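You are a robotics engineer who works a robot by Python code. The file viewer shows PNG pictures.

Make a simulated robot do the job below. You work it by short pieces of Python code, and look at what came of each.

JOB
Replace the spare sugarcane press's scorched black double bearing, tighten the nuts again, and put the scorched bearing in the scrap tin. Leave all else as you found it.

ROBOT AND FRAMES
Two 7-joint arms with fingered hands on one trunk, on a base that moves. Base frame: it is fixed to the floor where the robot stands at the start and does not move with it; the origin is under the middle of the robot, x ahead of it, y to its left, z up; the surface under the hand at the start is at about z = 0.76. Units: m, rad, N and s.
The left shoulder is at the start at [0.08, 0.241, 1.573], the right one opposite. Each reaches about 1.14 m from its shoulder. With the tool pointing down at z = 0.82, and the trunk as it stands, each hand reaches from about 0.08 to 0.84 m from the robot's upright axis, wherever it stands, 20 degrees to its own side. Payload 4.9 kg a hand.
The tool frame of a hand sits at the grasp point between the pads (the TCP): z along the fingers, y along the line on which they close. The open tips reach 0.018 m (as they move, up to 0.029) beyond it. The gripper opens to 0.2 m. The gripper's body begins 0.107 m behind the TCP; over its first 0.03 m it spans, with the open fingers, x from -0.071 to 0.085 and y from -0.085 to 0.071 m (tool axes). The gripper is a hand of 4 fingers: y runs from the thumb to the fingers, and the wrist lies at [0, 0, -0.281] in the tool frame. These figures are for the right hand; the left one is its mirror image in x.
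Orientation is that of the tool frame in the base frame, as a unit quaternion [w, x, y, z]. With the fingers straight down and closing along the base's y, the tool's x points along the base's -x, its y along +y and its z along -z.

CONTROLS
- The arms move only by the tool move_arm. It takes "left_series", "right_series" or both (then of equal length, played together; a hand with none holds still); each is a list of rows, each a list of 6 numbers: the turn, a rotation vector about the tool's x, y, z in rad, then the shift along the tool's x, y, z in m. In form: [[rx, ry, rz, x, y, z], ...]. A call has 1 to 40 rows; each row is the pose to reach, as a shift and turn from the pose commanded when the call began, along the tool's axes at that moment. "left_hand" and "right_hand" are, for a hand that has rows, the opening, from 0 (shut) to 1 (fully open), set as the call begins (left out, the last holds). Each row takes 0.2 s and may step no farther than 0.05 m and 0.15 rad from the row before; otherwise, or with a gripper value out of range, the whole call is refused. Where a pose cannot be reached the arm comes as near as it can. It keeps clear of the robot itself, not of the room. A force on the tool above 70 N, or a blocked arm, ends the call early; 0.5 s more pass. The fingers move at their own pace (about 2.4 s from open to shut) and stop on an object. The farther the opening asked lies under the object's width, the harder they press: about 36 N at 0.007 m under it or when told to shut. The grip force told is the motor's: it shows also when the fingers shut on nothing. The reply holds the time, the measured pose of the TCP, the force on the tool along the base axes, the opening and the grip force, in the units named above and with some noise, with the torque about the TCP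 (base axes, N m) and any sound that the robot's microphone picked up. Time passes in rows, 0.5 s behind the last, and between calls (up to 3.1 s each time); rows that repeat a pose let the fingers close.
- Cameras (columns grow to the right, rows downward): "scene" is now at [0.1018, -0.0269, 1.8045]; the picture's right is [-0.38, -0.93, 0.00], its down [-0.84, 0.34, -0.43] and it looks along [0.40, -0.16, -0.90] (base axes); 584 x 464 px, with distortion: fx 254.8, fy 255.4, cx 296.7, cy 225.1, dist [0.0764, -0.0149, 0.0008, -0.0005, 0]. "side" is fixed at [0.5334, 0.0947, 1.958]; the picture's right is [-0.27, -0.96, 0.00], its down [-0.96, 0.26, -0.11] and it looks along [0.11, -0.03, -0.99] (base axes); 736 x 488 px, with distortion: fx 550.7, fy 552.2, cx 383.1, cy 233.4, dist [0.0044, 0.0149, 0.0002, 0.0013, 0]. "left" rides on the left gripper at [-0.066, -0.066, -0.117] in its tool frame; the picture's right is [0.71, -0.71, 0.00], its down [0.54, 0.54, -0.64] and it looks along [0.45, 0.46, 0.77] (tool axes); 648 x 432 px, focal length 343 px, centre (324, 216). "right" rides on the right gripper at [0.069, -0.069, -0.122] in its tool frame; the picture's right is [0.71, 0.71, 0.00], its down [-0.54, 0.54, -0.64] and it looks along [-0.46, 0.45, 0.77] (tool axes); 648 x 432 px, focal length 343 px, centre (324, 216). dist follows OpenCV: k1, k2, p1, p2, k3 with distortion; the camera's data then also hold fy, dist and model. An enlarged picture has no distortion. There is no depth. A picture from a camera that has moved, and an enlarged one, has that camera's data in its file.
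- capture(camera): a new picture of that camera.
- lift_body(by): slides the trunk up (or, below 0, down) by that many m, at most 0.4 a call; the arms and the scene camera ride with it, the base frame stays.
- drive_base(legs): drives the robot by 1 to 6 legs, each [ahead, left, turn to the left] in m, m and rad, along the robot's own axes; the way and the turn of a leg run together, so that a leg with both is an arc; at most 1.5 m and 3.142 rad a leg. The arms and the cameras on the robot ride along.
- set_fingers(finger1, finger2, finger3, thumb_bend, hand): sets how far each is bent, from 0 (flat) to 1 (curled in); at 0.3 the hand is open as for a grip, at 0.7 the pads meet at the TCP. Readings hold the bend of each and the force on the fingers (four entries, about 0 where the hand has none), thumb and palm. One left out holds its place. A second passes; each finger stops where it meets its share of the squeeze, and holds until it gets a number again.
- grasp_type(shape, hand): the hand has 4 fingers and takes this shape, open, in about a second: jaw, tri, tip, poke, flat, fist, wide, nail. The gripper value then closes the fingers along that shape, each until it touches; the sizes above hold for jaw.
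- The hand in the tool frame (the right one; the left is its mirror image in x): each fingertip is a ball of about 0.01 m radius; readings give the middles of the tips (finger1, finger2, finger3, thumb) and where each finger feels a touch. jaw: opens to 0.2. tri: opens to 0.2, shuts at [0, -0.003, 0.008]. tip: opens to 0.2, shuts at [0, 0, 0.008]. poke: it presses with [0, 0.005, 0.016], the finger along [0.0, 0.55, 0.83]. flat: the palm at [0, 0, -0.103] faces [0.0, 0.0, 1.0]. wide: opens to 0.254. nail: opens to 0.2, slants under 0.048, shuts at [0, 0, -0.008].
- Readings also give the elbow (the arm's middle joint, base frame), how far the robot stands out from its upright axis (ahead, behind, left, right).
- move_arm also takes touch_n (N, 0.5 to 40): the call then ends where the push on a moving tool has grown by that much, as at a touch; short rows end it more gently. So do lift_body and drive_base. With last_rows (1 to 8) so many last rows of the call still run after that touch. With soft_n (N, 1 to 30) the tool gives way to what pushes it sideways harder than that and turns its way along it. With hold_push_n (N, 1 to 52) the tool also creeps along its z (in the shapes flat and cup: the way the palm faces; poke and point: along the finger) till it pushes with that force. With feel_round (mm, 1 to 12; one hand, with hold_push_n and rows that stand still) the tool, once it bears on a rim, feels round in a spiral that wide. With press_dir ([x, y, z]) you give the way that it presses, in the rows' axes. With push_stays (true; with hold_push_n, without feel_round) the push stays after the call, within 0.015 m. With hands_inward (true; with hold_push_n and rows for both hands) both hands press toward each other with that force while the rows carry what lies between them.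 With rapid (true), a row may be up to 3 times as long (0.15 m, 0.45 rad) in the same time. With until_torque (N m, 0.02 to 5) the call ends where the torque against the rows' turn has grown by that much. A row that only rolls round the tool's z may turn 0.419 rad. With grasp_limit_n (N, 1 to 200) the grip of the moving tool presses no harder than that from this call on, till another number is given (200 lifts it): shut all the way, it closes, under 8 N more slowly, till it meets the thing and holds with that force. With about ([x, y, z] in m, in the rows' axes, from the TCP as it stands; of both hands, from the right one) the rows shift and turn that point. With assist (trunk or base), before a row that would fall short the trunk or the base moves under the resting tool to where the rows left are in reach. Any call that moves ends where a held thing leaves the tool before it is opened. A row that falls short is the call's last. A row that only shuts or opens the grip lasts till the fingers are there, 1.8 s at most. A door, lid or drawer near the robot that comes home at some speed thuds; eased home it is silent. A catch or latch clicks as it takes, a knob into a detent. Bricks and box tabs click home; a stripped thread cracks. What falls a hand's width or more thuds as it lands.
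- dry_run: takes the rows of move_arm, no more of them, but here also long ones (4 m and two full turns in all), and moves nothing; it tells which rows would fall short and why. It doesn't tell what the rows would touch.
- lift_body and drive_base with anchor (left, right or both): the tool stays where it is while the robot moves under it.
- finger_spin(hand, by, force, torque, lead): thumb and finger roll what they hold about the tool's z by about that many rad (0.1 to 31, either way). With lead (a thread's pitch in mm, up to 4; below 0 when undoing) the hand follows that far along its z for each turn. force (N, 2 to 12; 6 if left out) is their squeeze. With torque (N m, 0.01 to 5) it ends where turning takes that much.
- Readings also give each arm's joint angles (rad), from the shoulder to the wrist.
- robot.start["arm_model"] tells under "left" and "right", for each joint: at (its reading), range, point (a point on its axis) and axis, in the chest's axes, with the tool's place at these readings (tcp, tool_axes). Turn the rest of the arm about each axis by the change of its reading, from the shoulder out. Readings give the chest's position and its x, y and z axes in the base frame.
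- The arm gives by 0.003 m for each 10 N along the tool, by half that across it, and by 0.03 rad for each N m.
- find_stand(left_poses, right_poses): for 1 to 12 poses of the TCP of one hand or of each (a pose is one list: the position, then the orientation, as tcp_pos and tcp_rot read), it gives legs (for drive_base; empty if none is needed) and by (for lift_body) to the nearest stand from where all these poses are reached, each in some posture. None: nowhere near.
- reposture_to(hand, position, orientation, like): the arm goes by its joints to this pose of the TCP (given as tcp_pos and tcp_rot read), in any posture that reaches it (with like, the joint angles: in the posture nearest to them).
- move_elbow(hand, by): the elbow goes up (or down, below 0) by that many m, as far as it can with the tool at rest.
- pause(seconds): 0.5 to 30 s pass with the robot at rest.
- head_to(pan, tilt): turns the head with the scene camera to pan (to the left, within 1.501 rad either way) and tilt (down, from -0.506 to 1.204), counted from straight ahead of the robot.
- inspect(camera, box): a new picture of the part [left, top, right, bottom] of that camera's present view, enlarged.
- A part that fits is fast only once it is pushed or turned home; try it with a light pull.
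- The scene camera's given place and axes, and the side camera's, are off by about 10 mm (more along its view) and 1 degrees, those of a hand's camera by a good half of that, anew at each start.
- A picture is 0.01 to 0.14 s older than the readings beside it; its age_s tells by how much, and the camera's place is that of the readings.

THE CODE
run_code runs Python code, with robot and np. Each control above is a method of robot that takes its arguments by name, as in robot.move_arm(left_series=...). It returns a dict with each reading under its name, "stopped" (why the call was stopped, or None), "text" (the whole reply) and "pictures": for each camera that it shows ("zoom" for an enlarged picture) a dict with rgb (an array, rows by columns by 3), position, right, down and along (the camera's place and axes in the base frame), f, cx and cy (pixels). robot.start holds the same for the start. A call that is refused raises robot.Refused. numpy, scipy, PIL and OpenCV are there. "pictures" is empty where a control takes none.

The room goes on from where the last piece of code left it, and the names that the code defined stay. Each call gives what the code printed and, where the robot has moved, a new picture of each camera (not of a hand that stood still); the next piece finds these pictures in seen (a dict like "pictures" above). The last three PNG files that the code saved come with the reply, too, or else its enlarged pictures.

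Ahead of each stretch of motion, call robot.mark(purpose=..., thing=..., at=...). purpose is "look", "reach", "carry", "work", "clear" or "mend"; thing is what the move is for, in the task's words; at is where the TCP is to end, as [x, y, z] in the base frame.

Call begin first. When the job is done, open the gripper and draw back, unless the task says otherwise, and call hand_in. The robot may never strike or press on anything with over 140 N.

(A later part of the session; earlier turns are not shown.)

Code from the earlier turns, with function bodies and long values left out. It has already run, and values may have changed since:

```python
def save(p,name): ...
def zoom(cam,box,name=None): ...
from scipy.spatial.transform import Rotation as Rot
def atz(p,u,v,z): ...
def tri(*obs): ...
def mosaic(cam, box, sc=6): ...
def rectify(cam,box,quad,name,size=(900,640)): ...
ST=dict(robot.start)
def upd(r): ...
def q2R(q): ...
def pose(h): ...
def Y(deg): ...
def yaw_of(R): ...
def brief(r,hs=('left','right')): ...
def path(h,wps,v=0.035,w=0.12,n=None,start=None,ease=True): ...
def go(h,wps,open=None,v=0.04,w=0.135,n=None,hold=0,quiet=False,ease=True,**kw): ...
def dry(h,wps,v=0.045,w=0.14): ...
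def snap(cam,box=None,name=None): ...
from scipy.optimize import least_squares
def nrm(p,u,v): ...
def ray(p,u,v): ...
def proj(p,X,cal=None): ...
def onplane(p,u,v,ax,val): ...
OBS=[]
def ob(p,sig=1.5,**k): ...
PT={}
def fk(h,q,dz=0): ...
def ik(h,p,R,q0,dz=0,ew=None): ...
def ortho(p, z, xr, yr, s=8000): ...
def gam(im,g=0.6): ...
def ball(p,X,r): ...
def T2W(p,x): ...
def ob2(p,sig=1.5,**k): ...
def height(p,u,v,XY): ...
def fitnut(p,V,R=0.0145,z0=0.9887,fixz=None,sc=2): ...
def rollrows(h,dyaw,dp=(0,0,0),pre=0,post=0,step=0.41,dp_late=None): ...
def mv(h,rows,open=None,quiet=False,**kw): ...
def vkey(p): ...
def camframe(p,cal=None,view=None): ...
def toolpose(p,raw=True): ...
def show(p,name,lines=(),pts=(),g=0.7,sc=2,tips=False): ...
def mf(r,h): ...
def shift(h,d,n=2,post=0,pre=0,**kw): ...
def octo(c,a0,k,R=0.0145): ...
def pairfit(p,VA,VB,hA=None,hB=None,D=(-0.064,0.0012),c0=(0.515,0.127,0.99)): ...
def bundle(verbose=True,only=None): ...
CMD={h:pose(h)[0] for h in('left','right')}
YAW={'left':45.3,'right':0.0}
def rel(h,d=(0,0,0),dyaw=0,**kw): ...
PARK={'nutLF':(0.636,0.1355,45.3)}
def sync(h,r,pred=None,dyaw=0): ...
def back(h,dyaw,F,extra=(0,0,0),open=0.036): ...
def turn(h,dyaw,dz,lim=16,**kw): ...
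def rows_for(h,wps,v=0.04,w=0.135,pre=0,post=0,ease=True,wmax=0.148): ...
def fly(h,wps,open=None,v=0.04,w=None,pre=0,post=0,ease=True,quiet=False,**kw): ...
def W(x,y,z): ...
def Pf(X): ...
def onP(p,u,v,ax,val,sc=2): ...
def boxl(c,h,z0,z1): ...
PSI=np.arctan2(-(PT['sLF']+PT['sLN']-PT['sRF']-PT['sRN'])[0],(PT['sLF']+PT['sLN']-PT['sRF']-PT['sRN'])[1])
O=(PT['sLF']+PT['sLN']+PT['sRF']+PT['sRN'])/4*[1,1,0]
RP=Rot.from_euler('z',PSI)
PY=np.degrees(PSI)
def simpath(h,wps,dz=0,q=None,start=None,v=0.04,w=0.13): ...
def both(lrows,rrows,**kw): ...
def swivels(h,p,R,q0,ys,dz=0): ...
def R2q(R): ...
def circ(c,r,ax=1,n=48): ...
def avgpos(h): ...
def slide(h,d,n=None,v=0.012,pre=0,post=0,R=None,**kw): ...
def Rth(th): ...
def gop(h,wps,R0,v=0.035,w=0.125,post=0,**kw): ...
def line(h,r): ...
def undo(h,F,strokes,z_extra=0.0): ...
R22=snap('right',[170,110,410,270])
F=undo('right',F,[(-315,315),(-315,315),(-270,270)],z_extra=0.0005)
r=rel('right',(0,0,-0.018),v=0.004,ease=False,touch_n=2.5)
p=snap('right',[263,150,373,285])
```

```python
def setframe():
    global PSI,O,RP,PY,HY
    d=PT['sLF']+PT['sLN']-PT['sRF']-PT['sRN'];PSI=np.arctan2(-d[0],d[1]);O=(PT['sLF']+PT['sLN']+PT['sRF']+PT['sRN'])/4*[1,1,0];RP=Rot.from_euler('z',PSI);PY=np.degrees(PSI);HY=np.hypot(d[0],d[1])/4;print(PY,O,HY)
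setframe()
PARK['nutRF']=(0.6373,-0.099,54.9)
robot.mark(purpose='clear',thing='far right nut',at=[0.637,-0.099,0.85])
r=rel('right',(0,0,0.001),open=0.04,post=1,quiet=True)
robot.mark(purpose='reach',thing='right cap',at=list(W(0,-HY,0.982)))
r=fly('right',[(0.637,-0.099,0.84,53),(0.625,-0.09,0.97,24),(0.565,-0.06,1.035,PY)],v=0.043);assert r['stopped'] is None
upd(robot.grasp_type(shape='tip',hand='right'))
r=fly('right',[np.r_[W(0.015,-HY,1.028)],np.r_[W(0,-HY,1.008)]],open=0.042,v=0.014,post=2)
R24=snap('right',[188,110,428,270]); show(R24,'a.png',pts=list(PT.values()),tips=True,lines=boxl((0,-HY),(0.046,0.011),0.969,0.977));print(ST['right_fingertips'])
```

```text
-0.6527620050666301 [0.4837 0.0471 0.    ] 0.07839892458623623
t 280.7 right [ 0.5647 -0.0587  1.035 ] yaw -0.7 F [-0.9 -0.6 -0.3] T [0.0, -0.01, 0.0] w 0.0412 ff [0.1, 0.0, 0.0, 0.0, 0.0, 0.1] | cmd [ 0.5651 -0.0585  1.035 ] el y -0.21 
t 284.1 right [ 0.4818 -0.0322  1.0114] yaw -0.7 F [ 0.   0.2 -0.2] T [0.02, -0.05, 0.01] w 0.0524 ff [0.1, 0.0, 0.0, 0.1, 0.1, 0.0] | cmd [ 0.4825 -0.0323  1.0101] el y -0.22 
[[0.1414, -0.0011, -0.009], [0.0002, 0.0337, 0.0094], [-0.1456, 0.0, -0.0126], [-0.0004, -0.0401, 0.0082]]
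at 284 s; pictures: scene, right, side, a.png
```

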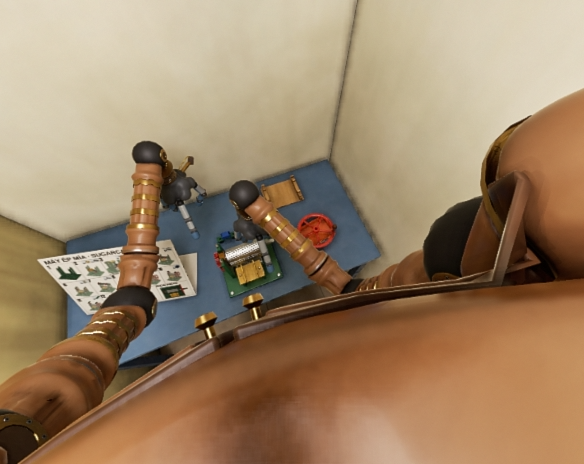

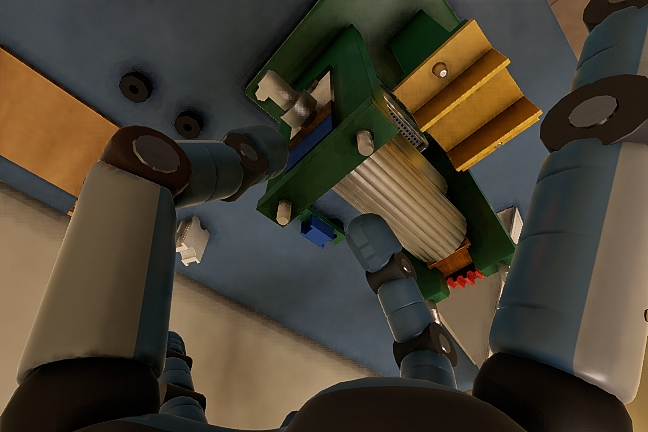

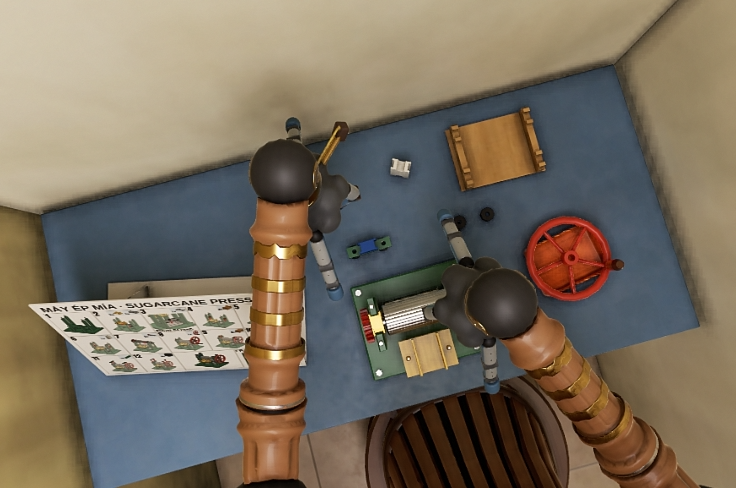

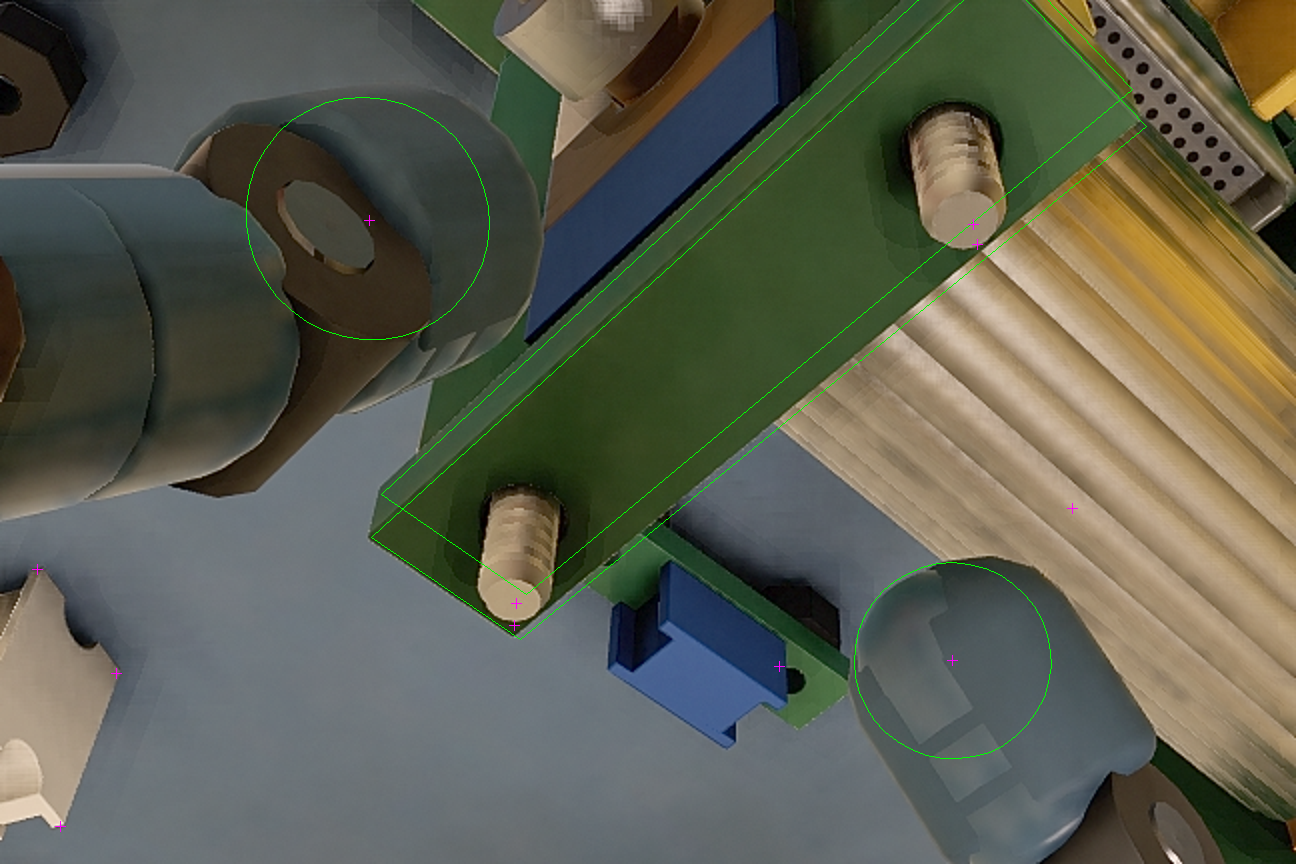

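```python
ob2(R24,1.2,sRN=(965,218),sRF=(514,600),qNR0=(39,570),qNR=(60,826))
r=fly('right',[np.r_[W(0,-HY,0.995)],np.r_[W(0,-HY,0.9815)]],v=0.012,post=1);assert r['stopped'] is None
r=rel('right',(0,0,0),open=0.0,post=2,grasp_limit_n=10)
R25=snap('right',[188,130,428,290]); show(R25,'a.png',sc=1);CAPR_GRIP=(CMD['right'].copy(),R25)
robot.mark(purpose='carry',thing='right cap',at=[0.6374,-0.13,0.791])
r=rel('right',(0,0,0.028),v=0.006,ease=False,touch_n=7);assert r['stopped'] is None and r['right_width']>0.012
r=fly('right',[(0.52,-0.06,1.025,-20),(0.60,-0.115,1.0,-70),(0.6374,-0.13,0.91,-90),(0.6374,-0.13,0.805,-90)],v=0.035);assert r['stopped'] is None
R26=snap('right',[168,100,448,290]); show(R26,'b.png',g=0.55)
```

```text
t 285.6 right [ 0.4815 -0.0321  0.982 ] yaw -0.7 F [ 0.1 -0.3  0. ] T [-0.02, 0.0, 0.0] w 0.0417 ff [0.0, 0.1, 0.1, 0.0, 0.0, 0.0] | cmd [ 0.4827 -0.0316  0.9817] el y -0.22 
t 287.5 right [ 0.483  -0.0314  0.9808] yaw -0.8 F [-0.1 -0.8  0.1] T [-0.08, -0.02, 0.01] w 0.0163 ff [0.0, 8.3, 0.0, 0.0, 11.0, 0.0] | cmd [ 0.4831 -0.0317  0.9813] el y -0.22 
t 289.4 right [ 0.4843 -0.0309  1.0076] yaw -0.8 F [ 0.1 -0.1  0. ] T [0.02, 0.03, 0.01] w 0.0167 ff [0.0, 9.4, 0.0, 0.0, 9.3, 0.0] | cmd [ 0.4835 -0.0312  1.0085] el y -0.22 
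t 293.4 right [ 0.6379 -0.1305  0.8059] yaw -90.0 F [-0.2  1.   0.1] T [0.02, 0.0, 0.0] w 0.0173 ff [0.1, 9.5, 0.1, 0.0, 9.5, 0.1] | cmd [ 0.6381 -0.1304  0.8061] el y -0.21
at 293 s; pictures: scene, right, side, a.png, b.png
```

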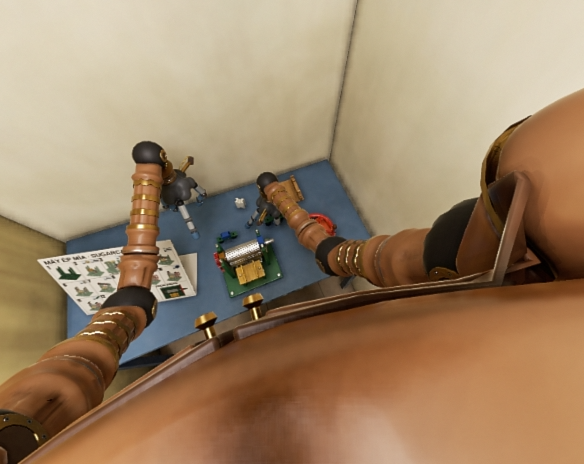

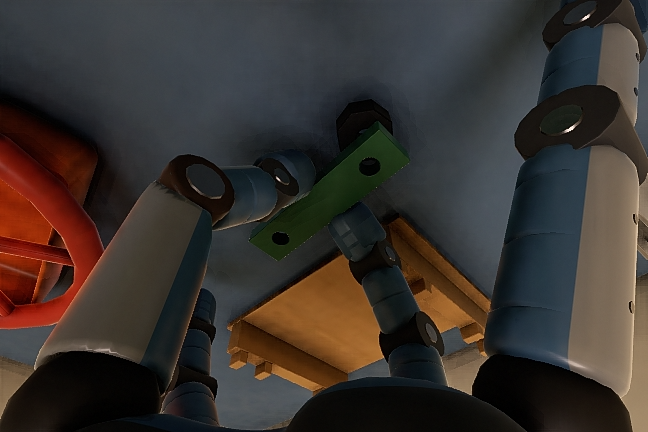

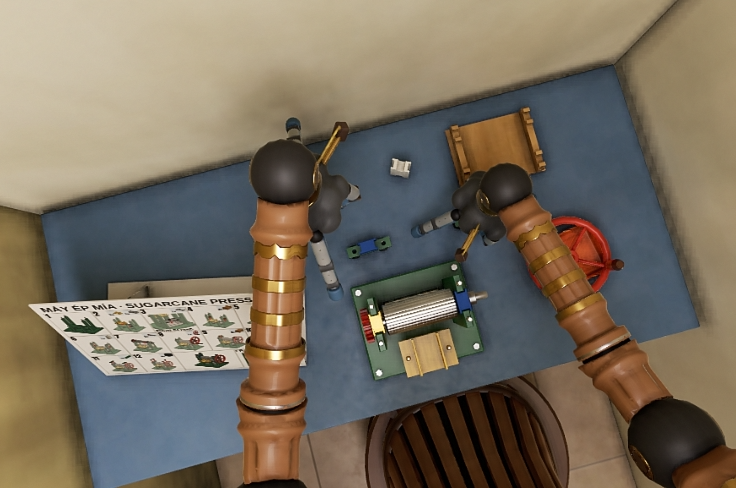

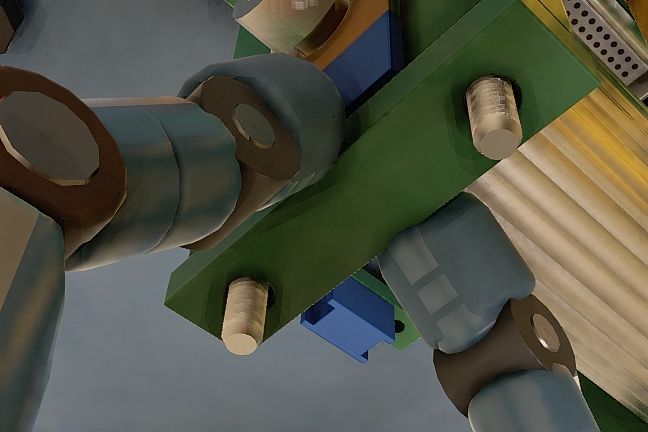

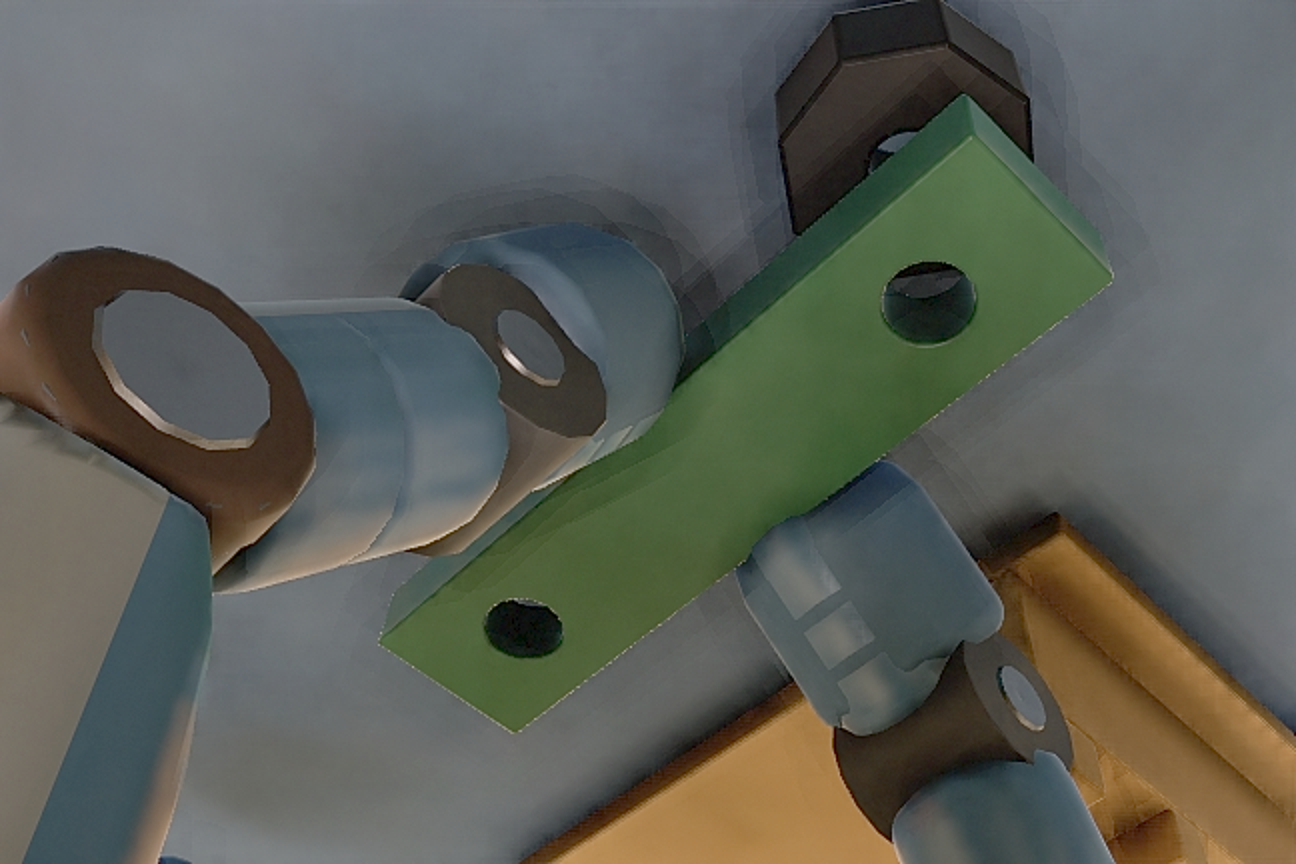

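```python
r=fly('right',[(0.637,-0.1295,0.799),(0.637,-0.1295,0.783)],v=0.004,ease=False,touch_n=2.5)
r=rel('right',(0,0,-0.001),quiet=True);PARK['capR']=(*CMD['right'],YAW['right'])
robot.mark(purpose='clear',thing='right cap',at=[0.637,-0.13,0.85])
r=rel('right',(0,0,0),open=0.04,post=1,quiet=True)
R27=snap('right',[168,100,448,290]); show(R27,'b.png',g=0.55,sc=1)
robot.mark(purpose='reach',thing='right blue pad',at=list(W(0,-HY,0.9705)))
r=fly('right',[(0.637,-0.13,0.85,-89),(0.625,-0.12,0.96,-75),(0.56,-0.08,1.025,-35),np.r_[W(0,-HY,0.998),PY]],open=0.036,v=0.042,post=1);assert r['stopped'] is None
r=fly('right',[np.r_[W(0,-HY,0.9705)]],v=0.01,touch_n=3)
R28=snap('right',[208,130,418,270]); show(R28,'a.png',lines=boxl((0,-HY),(0.02,0.0108),0.944,0.9665),pts=[PT['sRF'],PT['sRN']],tips=True)
```

```text
t 295.0 right [ 0.6369 -0.1323  0.7919] yaw -89.8 F [ 1.  -0.2 -1.8] T [-0.01, 0.03, 0.02] w 0.017 ff [0.0, 9.2, 0.0, 0.0, 9.2, 0.0] | cmd [ 0.6375 -0.1306  0.7926] el y -0.21 STOP stopped in row 5 (right hand): the force on the tool changed by as much as was asked; the 
t 300.5 right [ 0.4815 -0.0321  0.9967] yaw -0.6 F [-0.1 -0.3 -0.5] T [-0.01, -0.03, 0.05] w 0.0358 ff [0.0, 0.0, 0.0, 0.0, 0.0, 0.0] | cmd [ 0.4817 -0.0322  0.9977] el y -0.22 
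t 302.0 right [ 0.4834 -0.029   0.9726] yaw -0.6 F [ 0.8  0.1 -1.1] T [0.02, -0.01, 0.01] w 0.0358 ff [0.0, 0.0, 0.0, 0.0, 0.0, 0.1] | cmd [ 0.4829 -0.0301  0.9713] el y -0.22
at 302 s; pictures: scene, right, side, b.png, a.png
```

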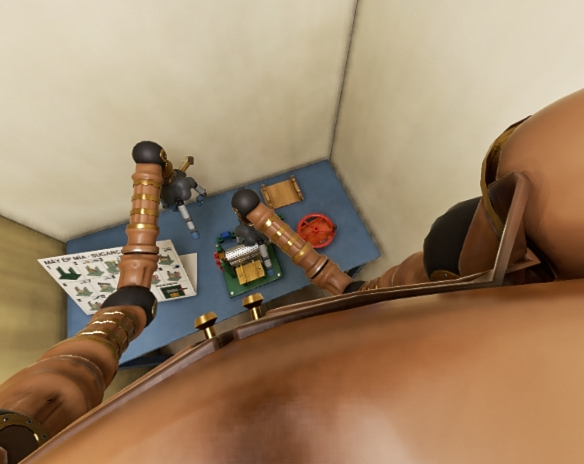

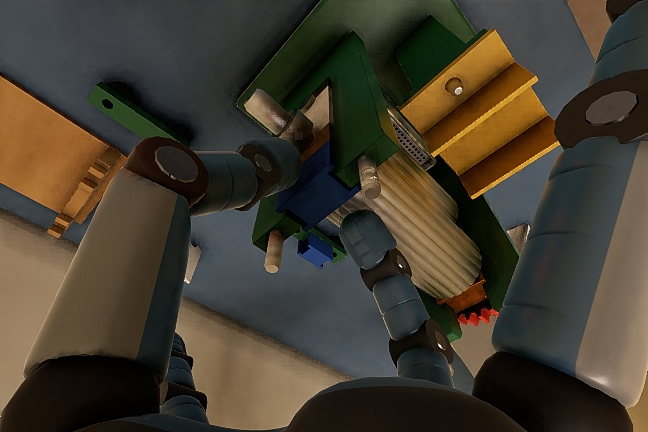

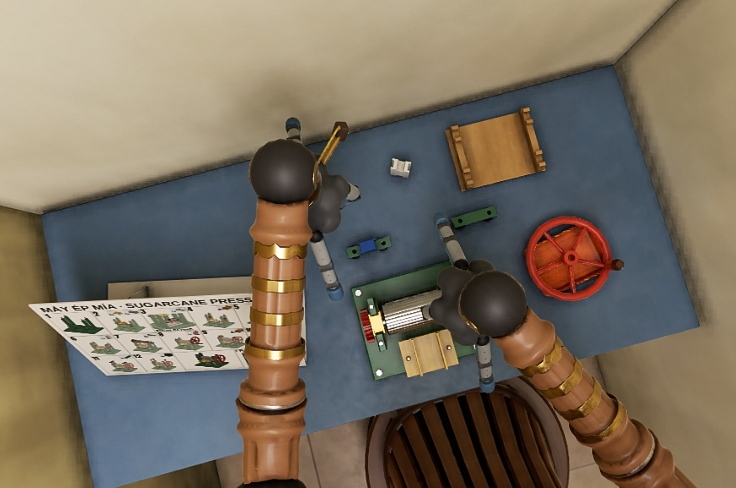

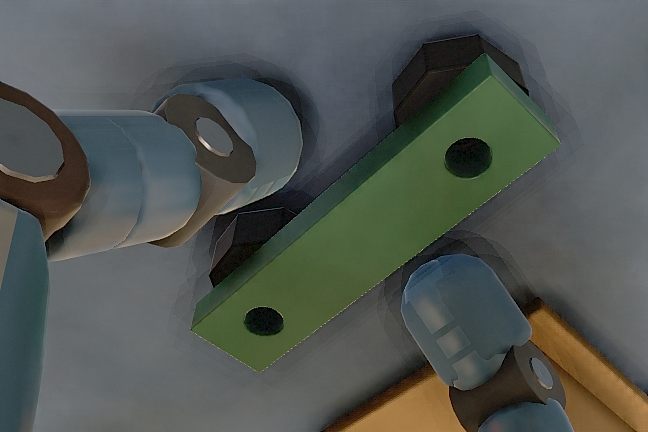

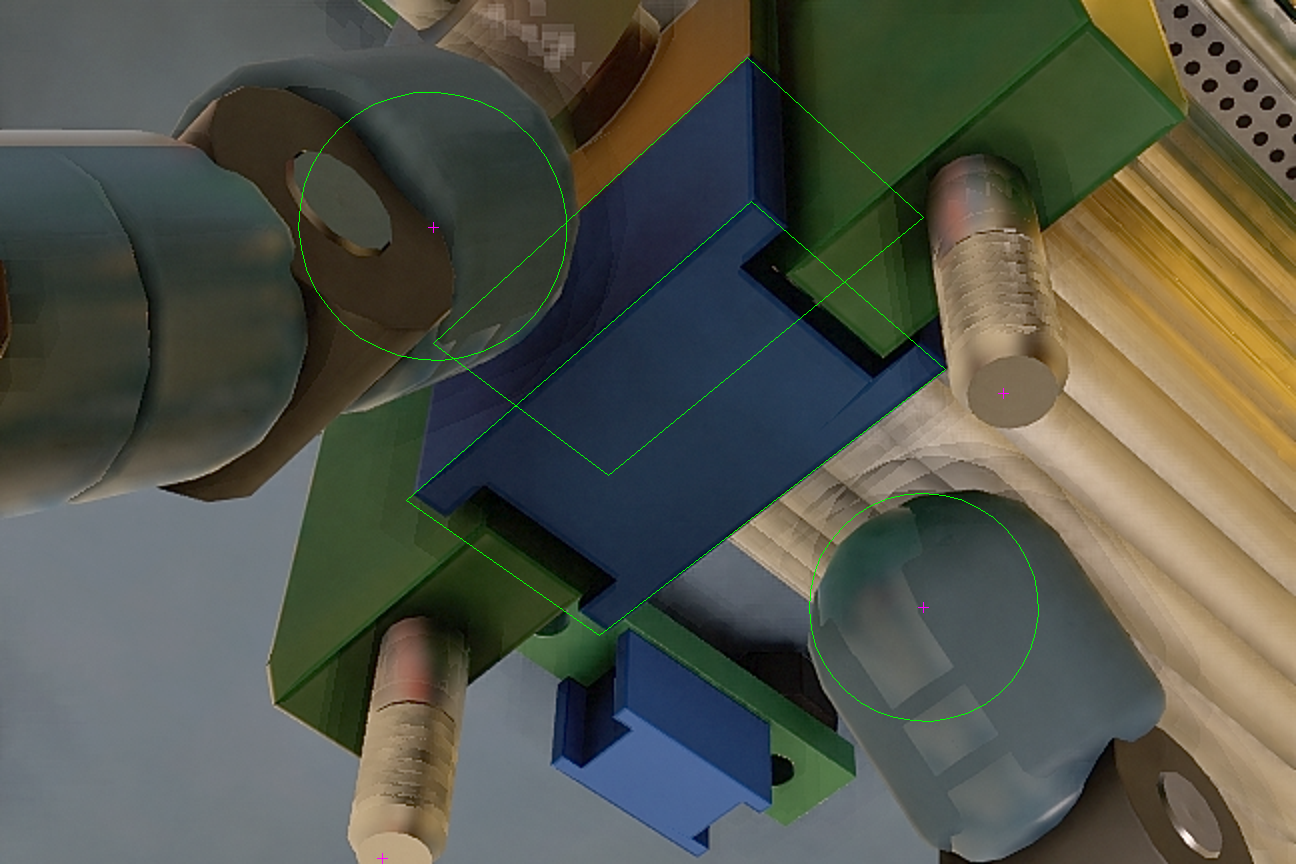

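```python
r=rel('right',(0,-0.0012,-0.0008),open=0.0,post=3,grasp_limit_n=10)
R29=snap('right',[208,130,418,270]);PADR_GRIP=(CMD['right'].copy(),R29)
robot.mark(purpose='carry',thing='right blue pad',at=[0.637,-0.13,0.814])
r=rel('right',(0,0,0.034),v=0.006,ease=False,touch_n=7);assert r['stopped'] is None and r['right_width']>0.012
r=fly('right',[np.r_[W(0.005,-HY-0.003,1.03),-3],(0.53,-0.07,1.04,-25),(0.60,-0.115,1.01,-70),(0.637,-0.1305,0.92,-90),(0.637,-0.1305,0.827,-90)],v=0.035);assert r['stopped'] is None
R30=snap('right',[168,100,448,290]); show(R30,'a.png',g=0.55)
S8=snap('side',[350,270,500,365]); show(S8,'b.png')
```

```text
t 303.3 right [ 0.4826 -0.0314  0.9709] yaw -0.6 F [ 0.  -0.6  0.6] T [-0.03, 0.0, -0.01] w 0.0175 ff [0.0, 4.5, 0.0, 0.0, 6.9, 0.0] | cmd [ 0.4828 -0.0313  0.9706] el y -0.22 
t 305.1 right [ 0.4855 -0.03    1.0047] yaw -0.6 F [ 0.   0.3 -0.6] T [0.03, -0.02, 0.02] w 0.0162 ff [0.0, 9.7, 0.1, 0.0, 9.6, 0.0] | cmd [ 0.4841 -0.0305  1.0046] el y -0.22 
t 309.1 right [ 0.6397 -0.1308  0.8262] yaw -90.0 F [0.5 0.3 0. ] T [0.02, -0.01, 0.03] w 0.0162 ff [0.0, 9.6, 0.0, 0.1, 9.6, 0.1] | cmd [ 0.6392 -0.1307  0.8263] el y -0.21
at 309 s; pictures: scene, right, side, a.png, b.png
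```

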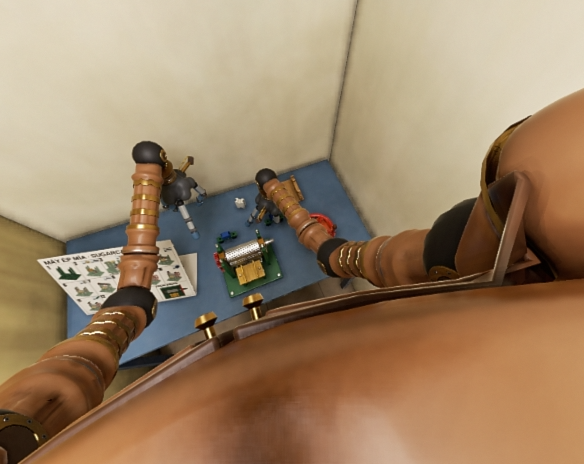

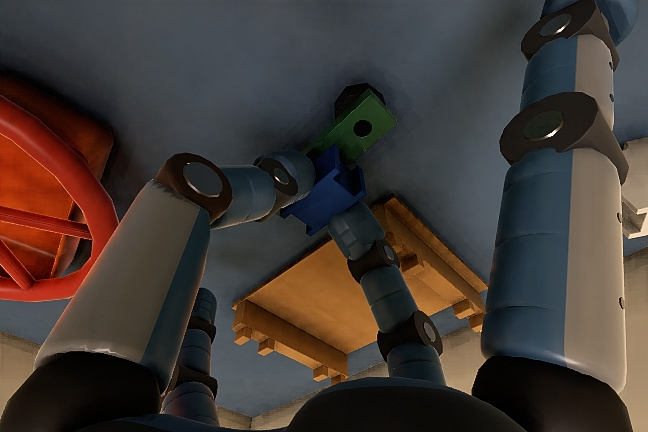

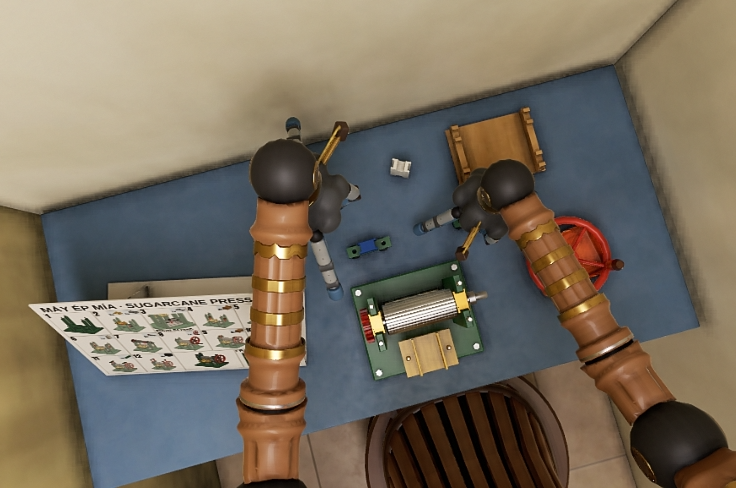

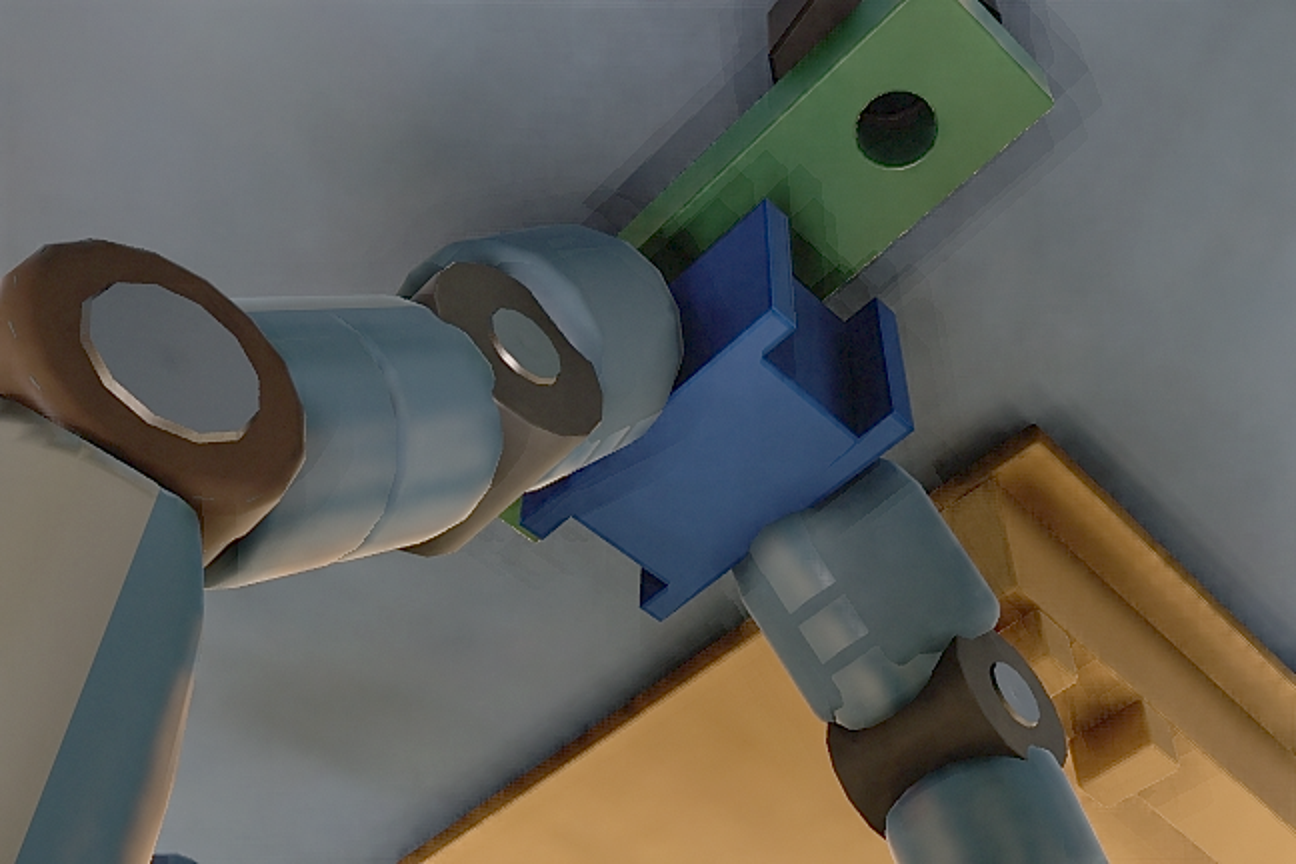

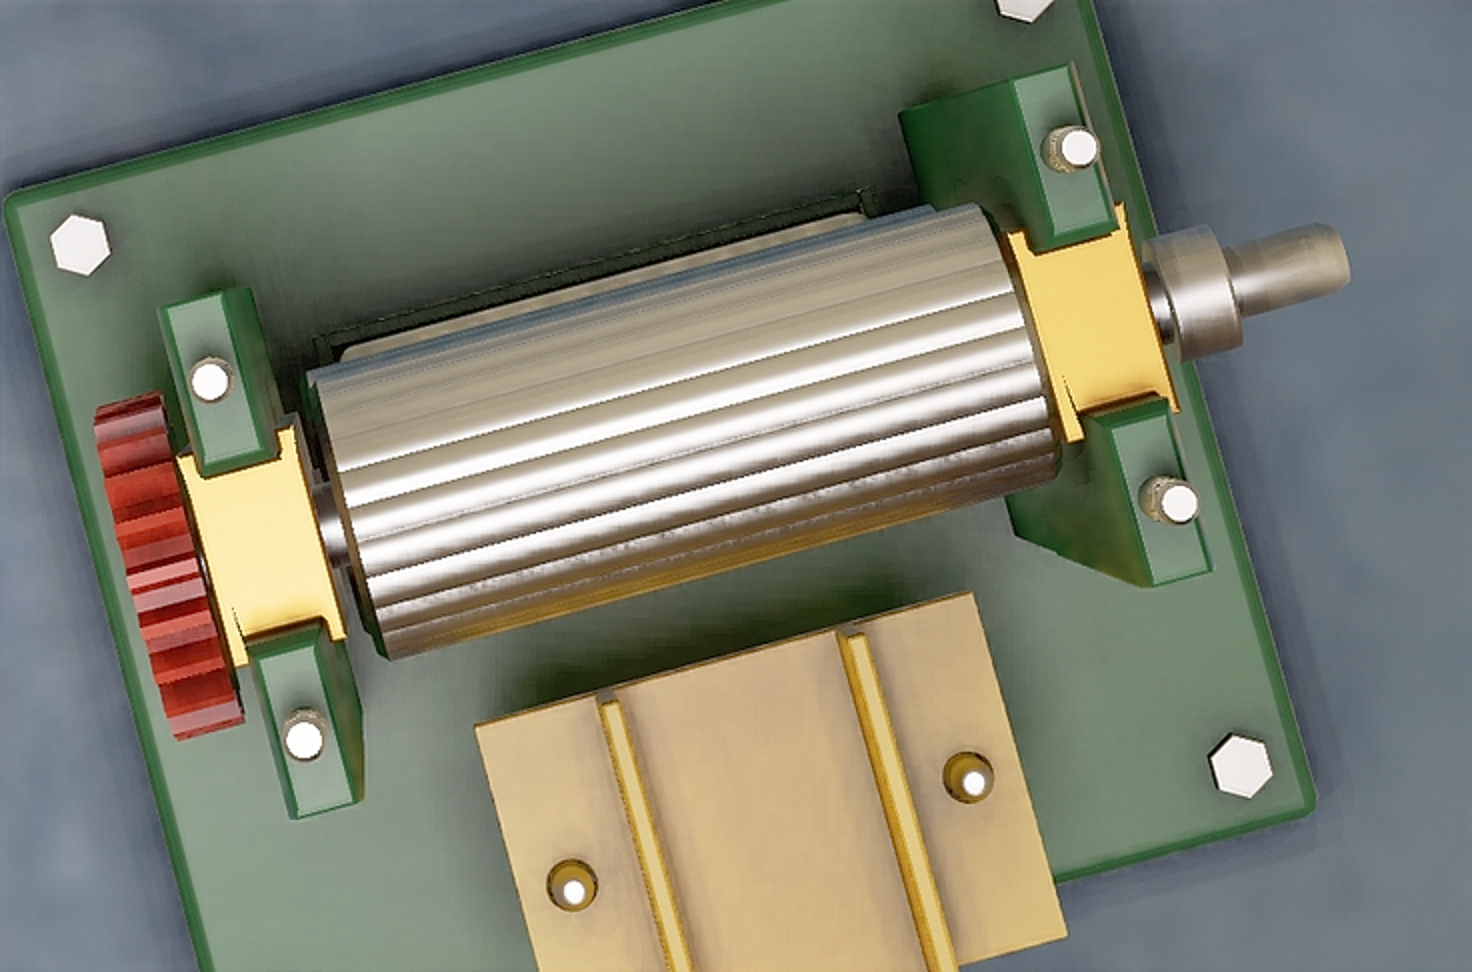

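```python
P,R=toolpose(R30,False)
print('cap',[onplane(R30,u/2,v/2,2,0.7875) for u,v in[(897,129),(1052,103),(537,541)]])
print('pad',[onplane(R30,u/2,v/2,2,P[2]-0.0045) for u,v in[(913,430),(774,309),(522,525),(661,619)]],P)
r=fly('right',[(0.6372,-0.1305,0.821),(0.6372,-0.1305,0.807)],v=0.004,ease=False,touch_n=2)
r=rel('right',(0,0,-0.0008),quiet=True);PARK['padR']=(*CMD['right'],YAW['right'])
robot.mark(purpose='clear',thing='right blue pad',at=[0.637,-0.13,0.87])
r=rel('right',(0,0,0),open=0.04,post=1,quiet=True)
R31=snap('right',[168,100,448,290]); show(R31,'a.png',g=0.55,sc=1)
ob2(S8,1.2,sLF=(210,380),sLN=(304,739),sRF=(1077,147),sRN=(1178,503),bLF=(80,244),bRN=(1241,765),pL=(574,891),pR=(973,782))
bundle(only=('s',));setframe()
for n,uv in dict(gearO1=(95,410),gearI1=(164,395),gearO2=(177,740),gearI2=(243,720),rollL1=(314,370),rollL2=(390,660),rollR1=(978,204),rollR2=(1056,478),colI1=(1143,243),colO1=(1213,226),colI2=(1181,361),colO2=(1243,345),tip1=(1336,226),tip2=(1350,281)).items(): print(n,onP(S8,*uv,2,0.923))
for uv in [(178,458),(293,428),(346,637),(238,665),(1008,234),(1123,204),(1178,412),(1069,442)]: print(onP(S8,*uv,2,0.944))
```

```text
cap [array([ 0.6382, -0.0979,  0.7875]), array([ 0.6484, -0.0833,  0.7875]), array([ 0.6493, -0.1755,  0.7875])]
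pad [array([ 0.6511, -0.1107,  0.8215]), array([ 0.6297, -0.1106,  0.8215]), array([ 0.6299, -0.1503,  0.8215]), array([ 0.6509, -0.1499,  0.8215])] [ 0.6394 -0.1307  0.826 ]
t 310.5 right [ 0.6342 -0.1321  0.8142] yaw -89.9 F [-0.5 -0.1  0.8] T [0.02, -0.01, 0.0] w 0.0162 ff [0.1, 9.8, 0.0, 0.0, 10.2, 0.0] | cmd [ 0.6341 -0.1313  0.8143] el y -0.21 STOP stopped in row 5 (right hand): the force on the tool changed by as much as was asked; the 
side [ 0.0024  0.0076  0.015   0.0017 -0.0071  0.0035] +- [0.002  0.002  0.0023 0.0018 0.0019 0.0026]
scene [ 0.0058  0.0044 -0.0175 -0.0067 -0.0056  0.0013] +- [0.0029 0.0026 0.0028 0.0023 0.0025 0.0028]
left [-0.0028 -0.0032 -0.0201 -0.0057  0.0044 -0.0061] +- [0.0004 0.0006 0.0008 0.0019 0.0022 0.0022]
right [ 0.0029 -0.0004 -0.0114  0.003  -0.0056  0.0065] +- [0.0005 0.0005 0.0008 0.0021 0.0022 0.0024]
sLF [0.5165 0.1251 0.991 ] +- [0.0004 0.0004 0.0007]
sLN [0.4527 0.1257 0.9911] +- [0.0004 0.0004 0.0007]
sRF [ 0.5146 -0.0321  0.991 ] +- [0.0005 0.0005 0.0007]
sRN [ 0.4511 -0.0313  0.991 ] +- [0.0005 0.0005 0.0007]
  res pR left 5 [2.3 7.2]
  res qNR right 100 [-41.7 -50. ]
fix res [ 1.2 -0.5 -0.4  0.8  2.  -1.7 -1.3 -1.3  0.1  0.2  0.4  0.3  0.1 -0.   0.3 -0.   0.3 -0.1 -0.  -0.1] axis [ 0.6  1.2  0.8  0.2  0.9  0.4 -0.5  0.2]
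-0.6529172233525461 [0.4837 0.0469 0.    ] 0.0785733846578443
gearO1 [0.0313 0.1029 0.923 ]
gearI1 [0.0307 0.0898 0.923 ]
gearO2 [-0.0313  0.1036  0.923 ]
gearI2 [-0.0309  0.0908  0.923 ]
rollL1 [0.0279 0.0615 0.923 ]
rollL2 [-0.0273  0.0616  0.923 ]
rollR1 [ 0.0257 -0.0666  0.923 ]
rollR2 [-0.0269 -0.0669  0.923 ]
colI1 [ 0.0108 -0.0944  0.923 ]
colO1 [ 0.0104 -0.108   0.923 ]
colI2 [-0.0121 -0.0953  0.923 ]
colO2 [-0.0122 -0.1073  0.923 ]
tip1 [ 0.0045 -0.1302  0.923 ]
tip2 [-0.006  -0.1299  0.923 ]
[0.0192 0.0893 0.944 ]
[0.0191 0.0676 0.944 ]
[-0.0198  0.068   0.944 ]
[-0.0196  0.0883  0.944 ]
[ 0.0194 -0.0681  0.944 ]
[ 0.0192 -0.0899  0.944 ]
[-0.0197 -0.0893  0.944 ]
[-0.0198 -0.0686  0.944 ]
at 313 s; pictures: scene, right, side, a.png
```

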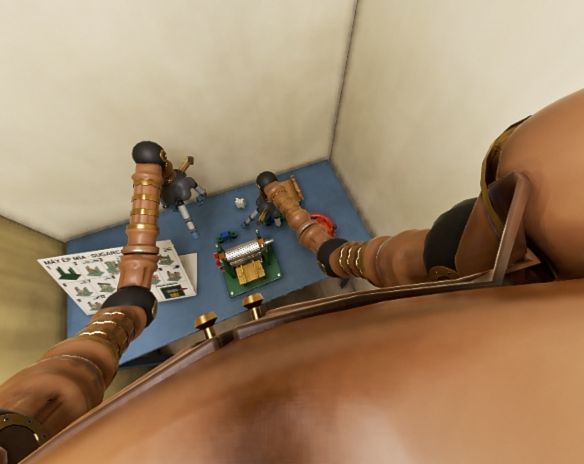

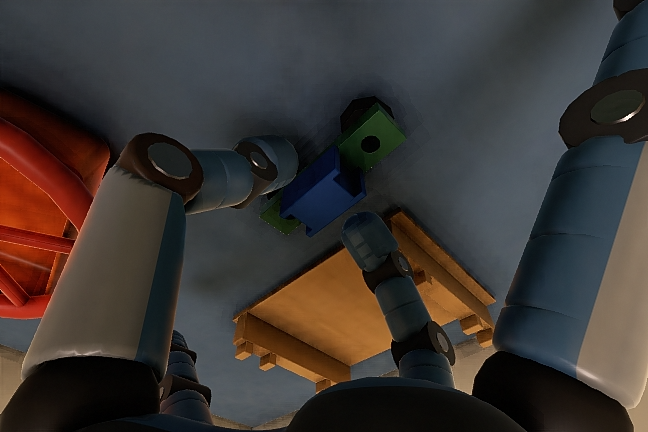

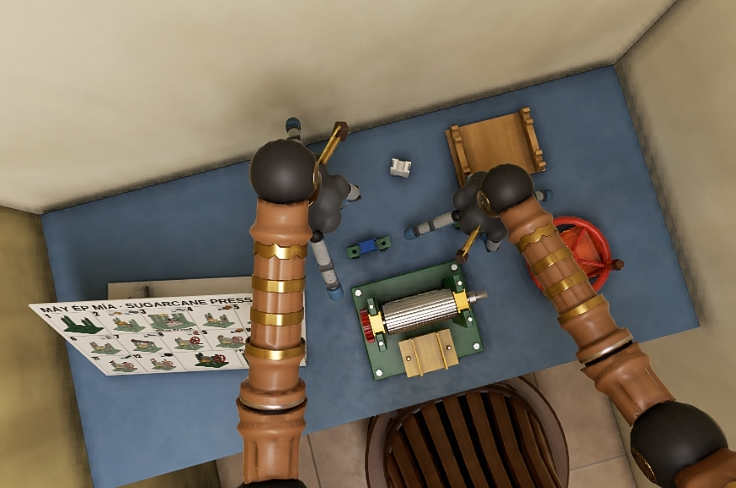

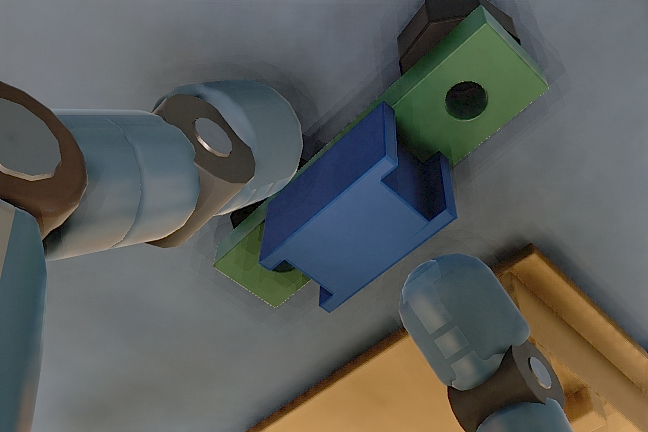

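```python
OBS[:]=[o for o in OBS if not(o[0]=='qNR' and o[1] is R24)]
def sync(h,r,pred=None,dyaw=0):
    P,R=pose(h);F=mf(r,h)-LOAD[h];P=avgpos(h)
    m=P-np.array([F[0]*.00015,F[1]*.00015,F[2]*.0004])*(np.linalg.norm(F)>1.5)
    if pred is None or r['stopped'] or np.linalg.norm(pred-m)>0.005: CMD[h]=m
    else: CMD[h]=pred+(m-pred)*(0.3 if np.linalg.norm(F)<2 else 0.1)
    y=yaw_of(R);t=YAW[h]+dyaw;y=t+(y-t+180)%360-180
    YAW[h]=y if (r['stopped'] or abs(y-t)>1.5) else t+0.3*(y-t)
LOAD={'left':np.zeros(3),'right':np.zeros(3)}
robot.mark(purpose='reach',thing='upper roller',at=list(W(0,-0.002,0.928)))
r=fly('right',[(0.635,-0.131,0.87,-89),(0.625,-0.12,0.97,-75),(0.56,-0.06,1.03,-55)],v=0.042);assert r['stopped'] is None
upd(robot.grasp_type(shape='jaw',hand='right'))
r=fly('right',[np.r_[W(0.01,-0.01,1.028),PY-45],np.r_[W(0,-0.002,1.005),PY-45]],open=0.11,v=0.02,post=1);assert r['stopped'] is None
R32=snap('right'); show(R32,'a.png',pts=list(PT.values()),tips=True,lines=[circ((0,0.0615,0.923),0.0267),circ((0,-0.0667,0.923),0.0267)]);print(ST['right_fingertips'],ST['right_joint angles'])
```

```text
t 315.0 right [ 0.5587 -0.06    1.0316] yaw -55.1 F [ 0.7 -0.1 -0.8] T [0.01, -0.02, -0.02] w 0.0414 ff [0.0, 0.0, 0.0, 0.1, 0.1, 0.0] | cmd [ 0.5598 -0.0596  1.0306] el y -0.21 
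t 318.4 right [0.4831 0.0444 1.0055] yaw -45.7 F [ 0.1  0.5 -0.2] T [0.03, 0.01, -0.03] w 0.1098 ff [0.0, 0.0, 0.0, 0.0, 0.1, 0.0] | cmd [0.4837 0.0449 1.0052] el y -0.20 
[[0.0641, 0.0001, 0.008], [0.0004, 0.0642, 0.0082], [-0.0636, 0.0005, 0.0085], [0.0002, -0.0646, 0.0082]] [-0.389, 0.103, -0.251, 1.799, 0.021, -1.897, -0.122]
at 318 s; pictures: scene, right, side, a.png
```

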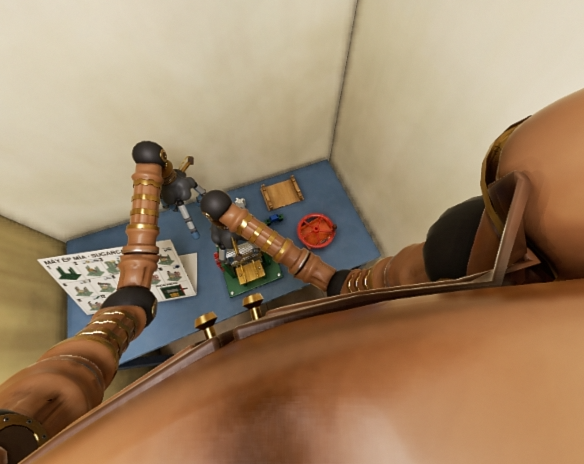

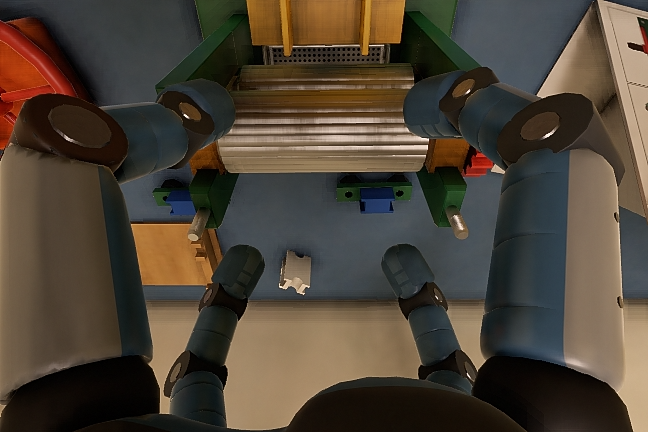

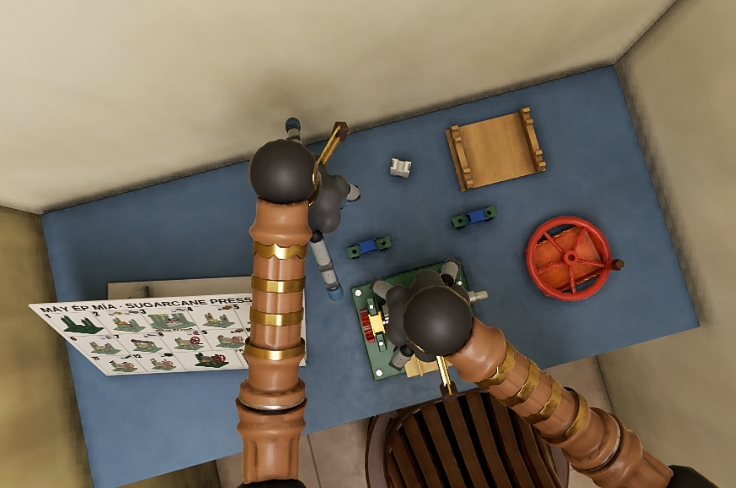

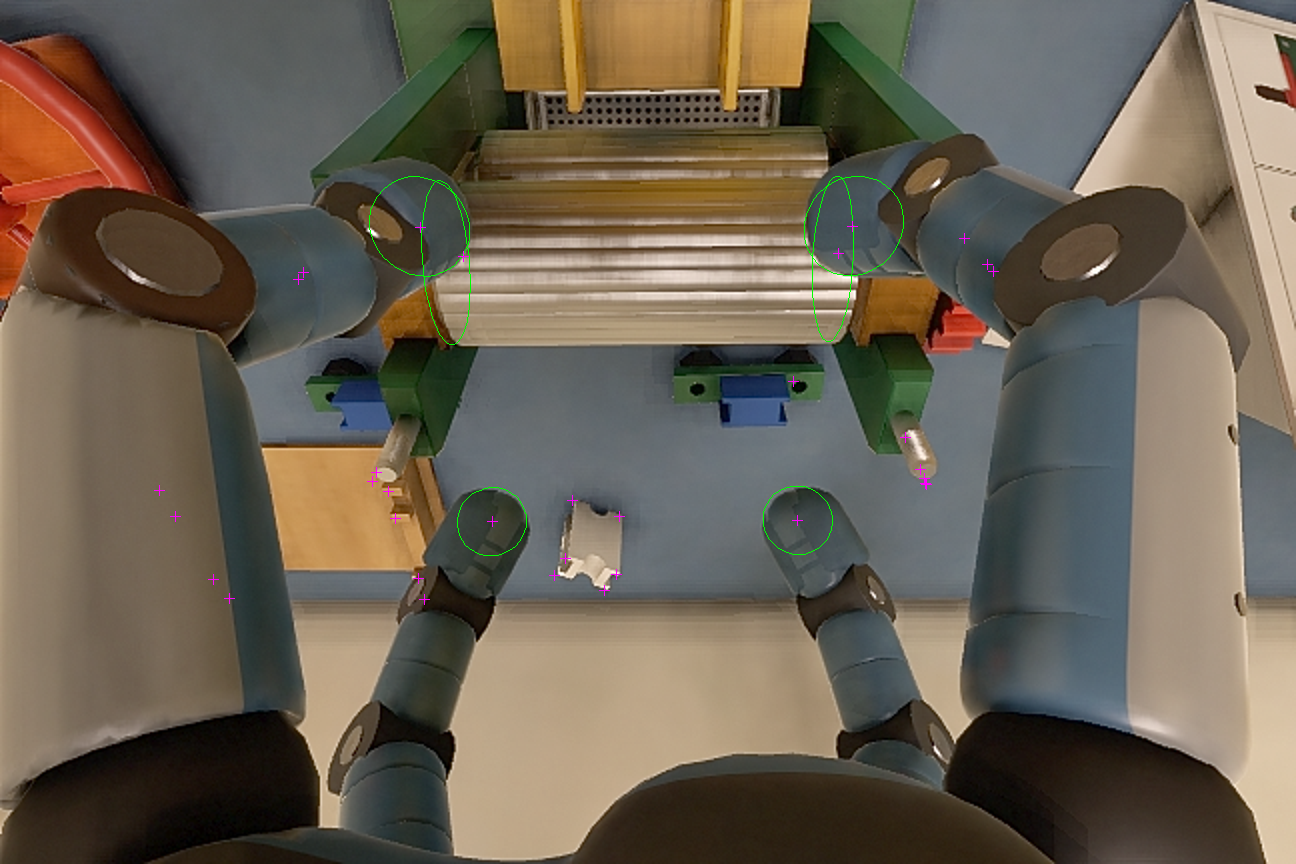

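```python
def rayT(p,u,v,sc=2):
    o,d=ray(p,u/sc,v/sc);P,R=toolpose(p,False);return R.inv().apply(o-P),R.inv().apply(d)
def projT(p,X):
    P,R=toolpose(p,False);return proj(p,P+R.apply(X))*2
# finger1 (+x) disc on its -y side, finger2 (+y) disc on its +x side, finger3 (-x) disc on its -y side
for nm,(a,b,c) in dict(PIP=((1080,250),(935,740),(348,745)),DIP=((927,175),(873,590),(417,592))).items():
    f=lambda x:np.r_[projT(R32,[x[0],-x[1],x[2]])-a,projT(R32,[x[1],x[0],x[2]])-b,projT(R32,[-x[0],-x[1],x[2]])-c]
    s=least_squares(f,[0.08,0.013,-0.04],x_scale=.01);print(nm,s.x,s.fun.round(0))
```

```text
PIP [ 0.0869  0.0105 -0.0537] [ 0.  0.  1.  1.  1. -1.]
DIP [ 0.0801  0.0093 -0.013 ] [ 1.  1. -1. -1. -3. -1.]
at 318 s; pictures: none, as the robot has not moved
```

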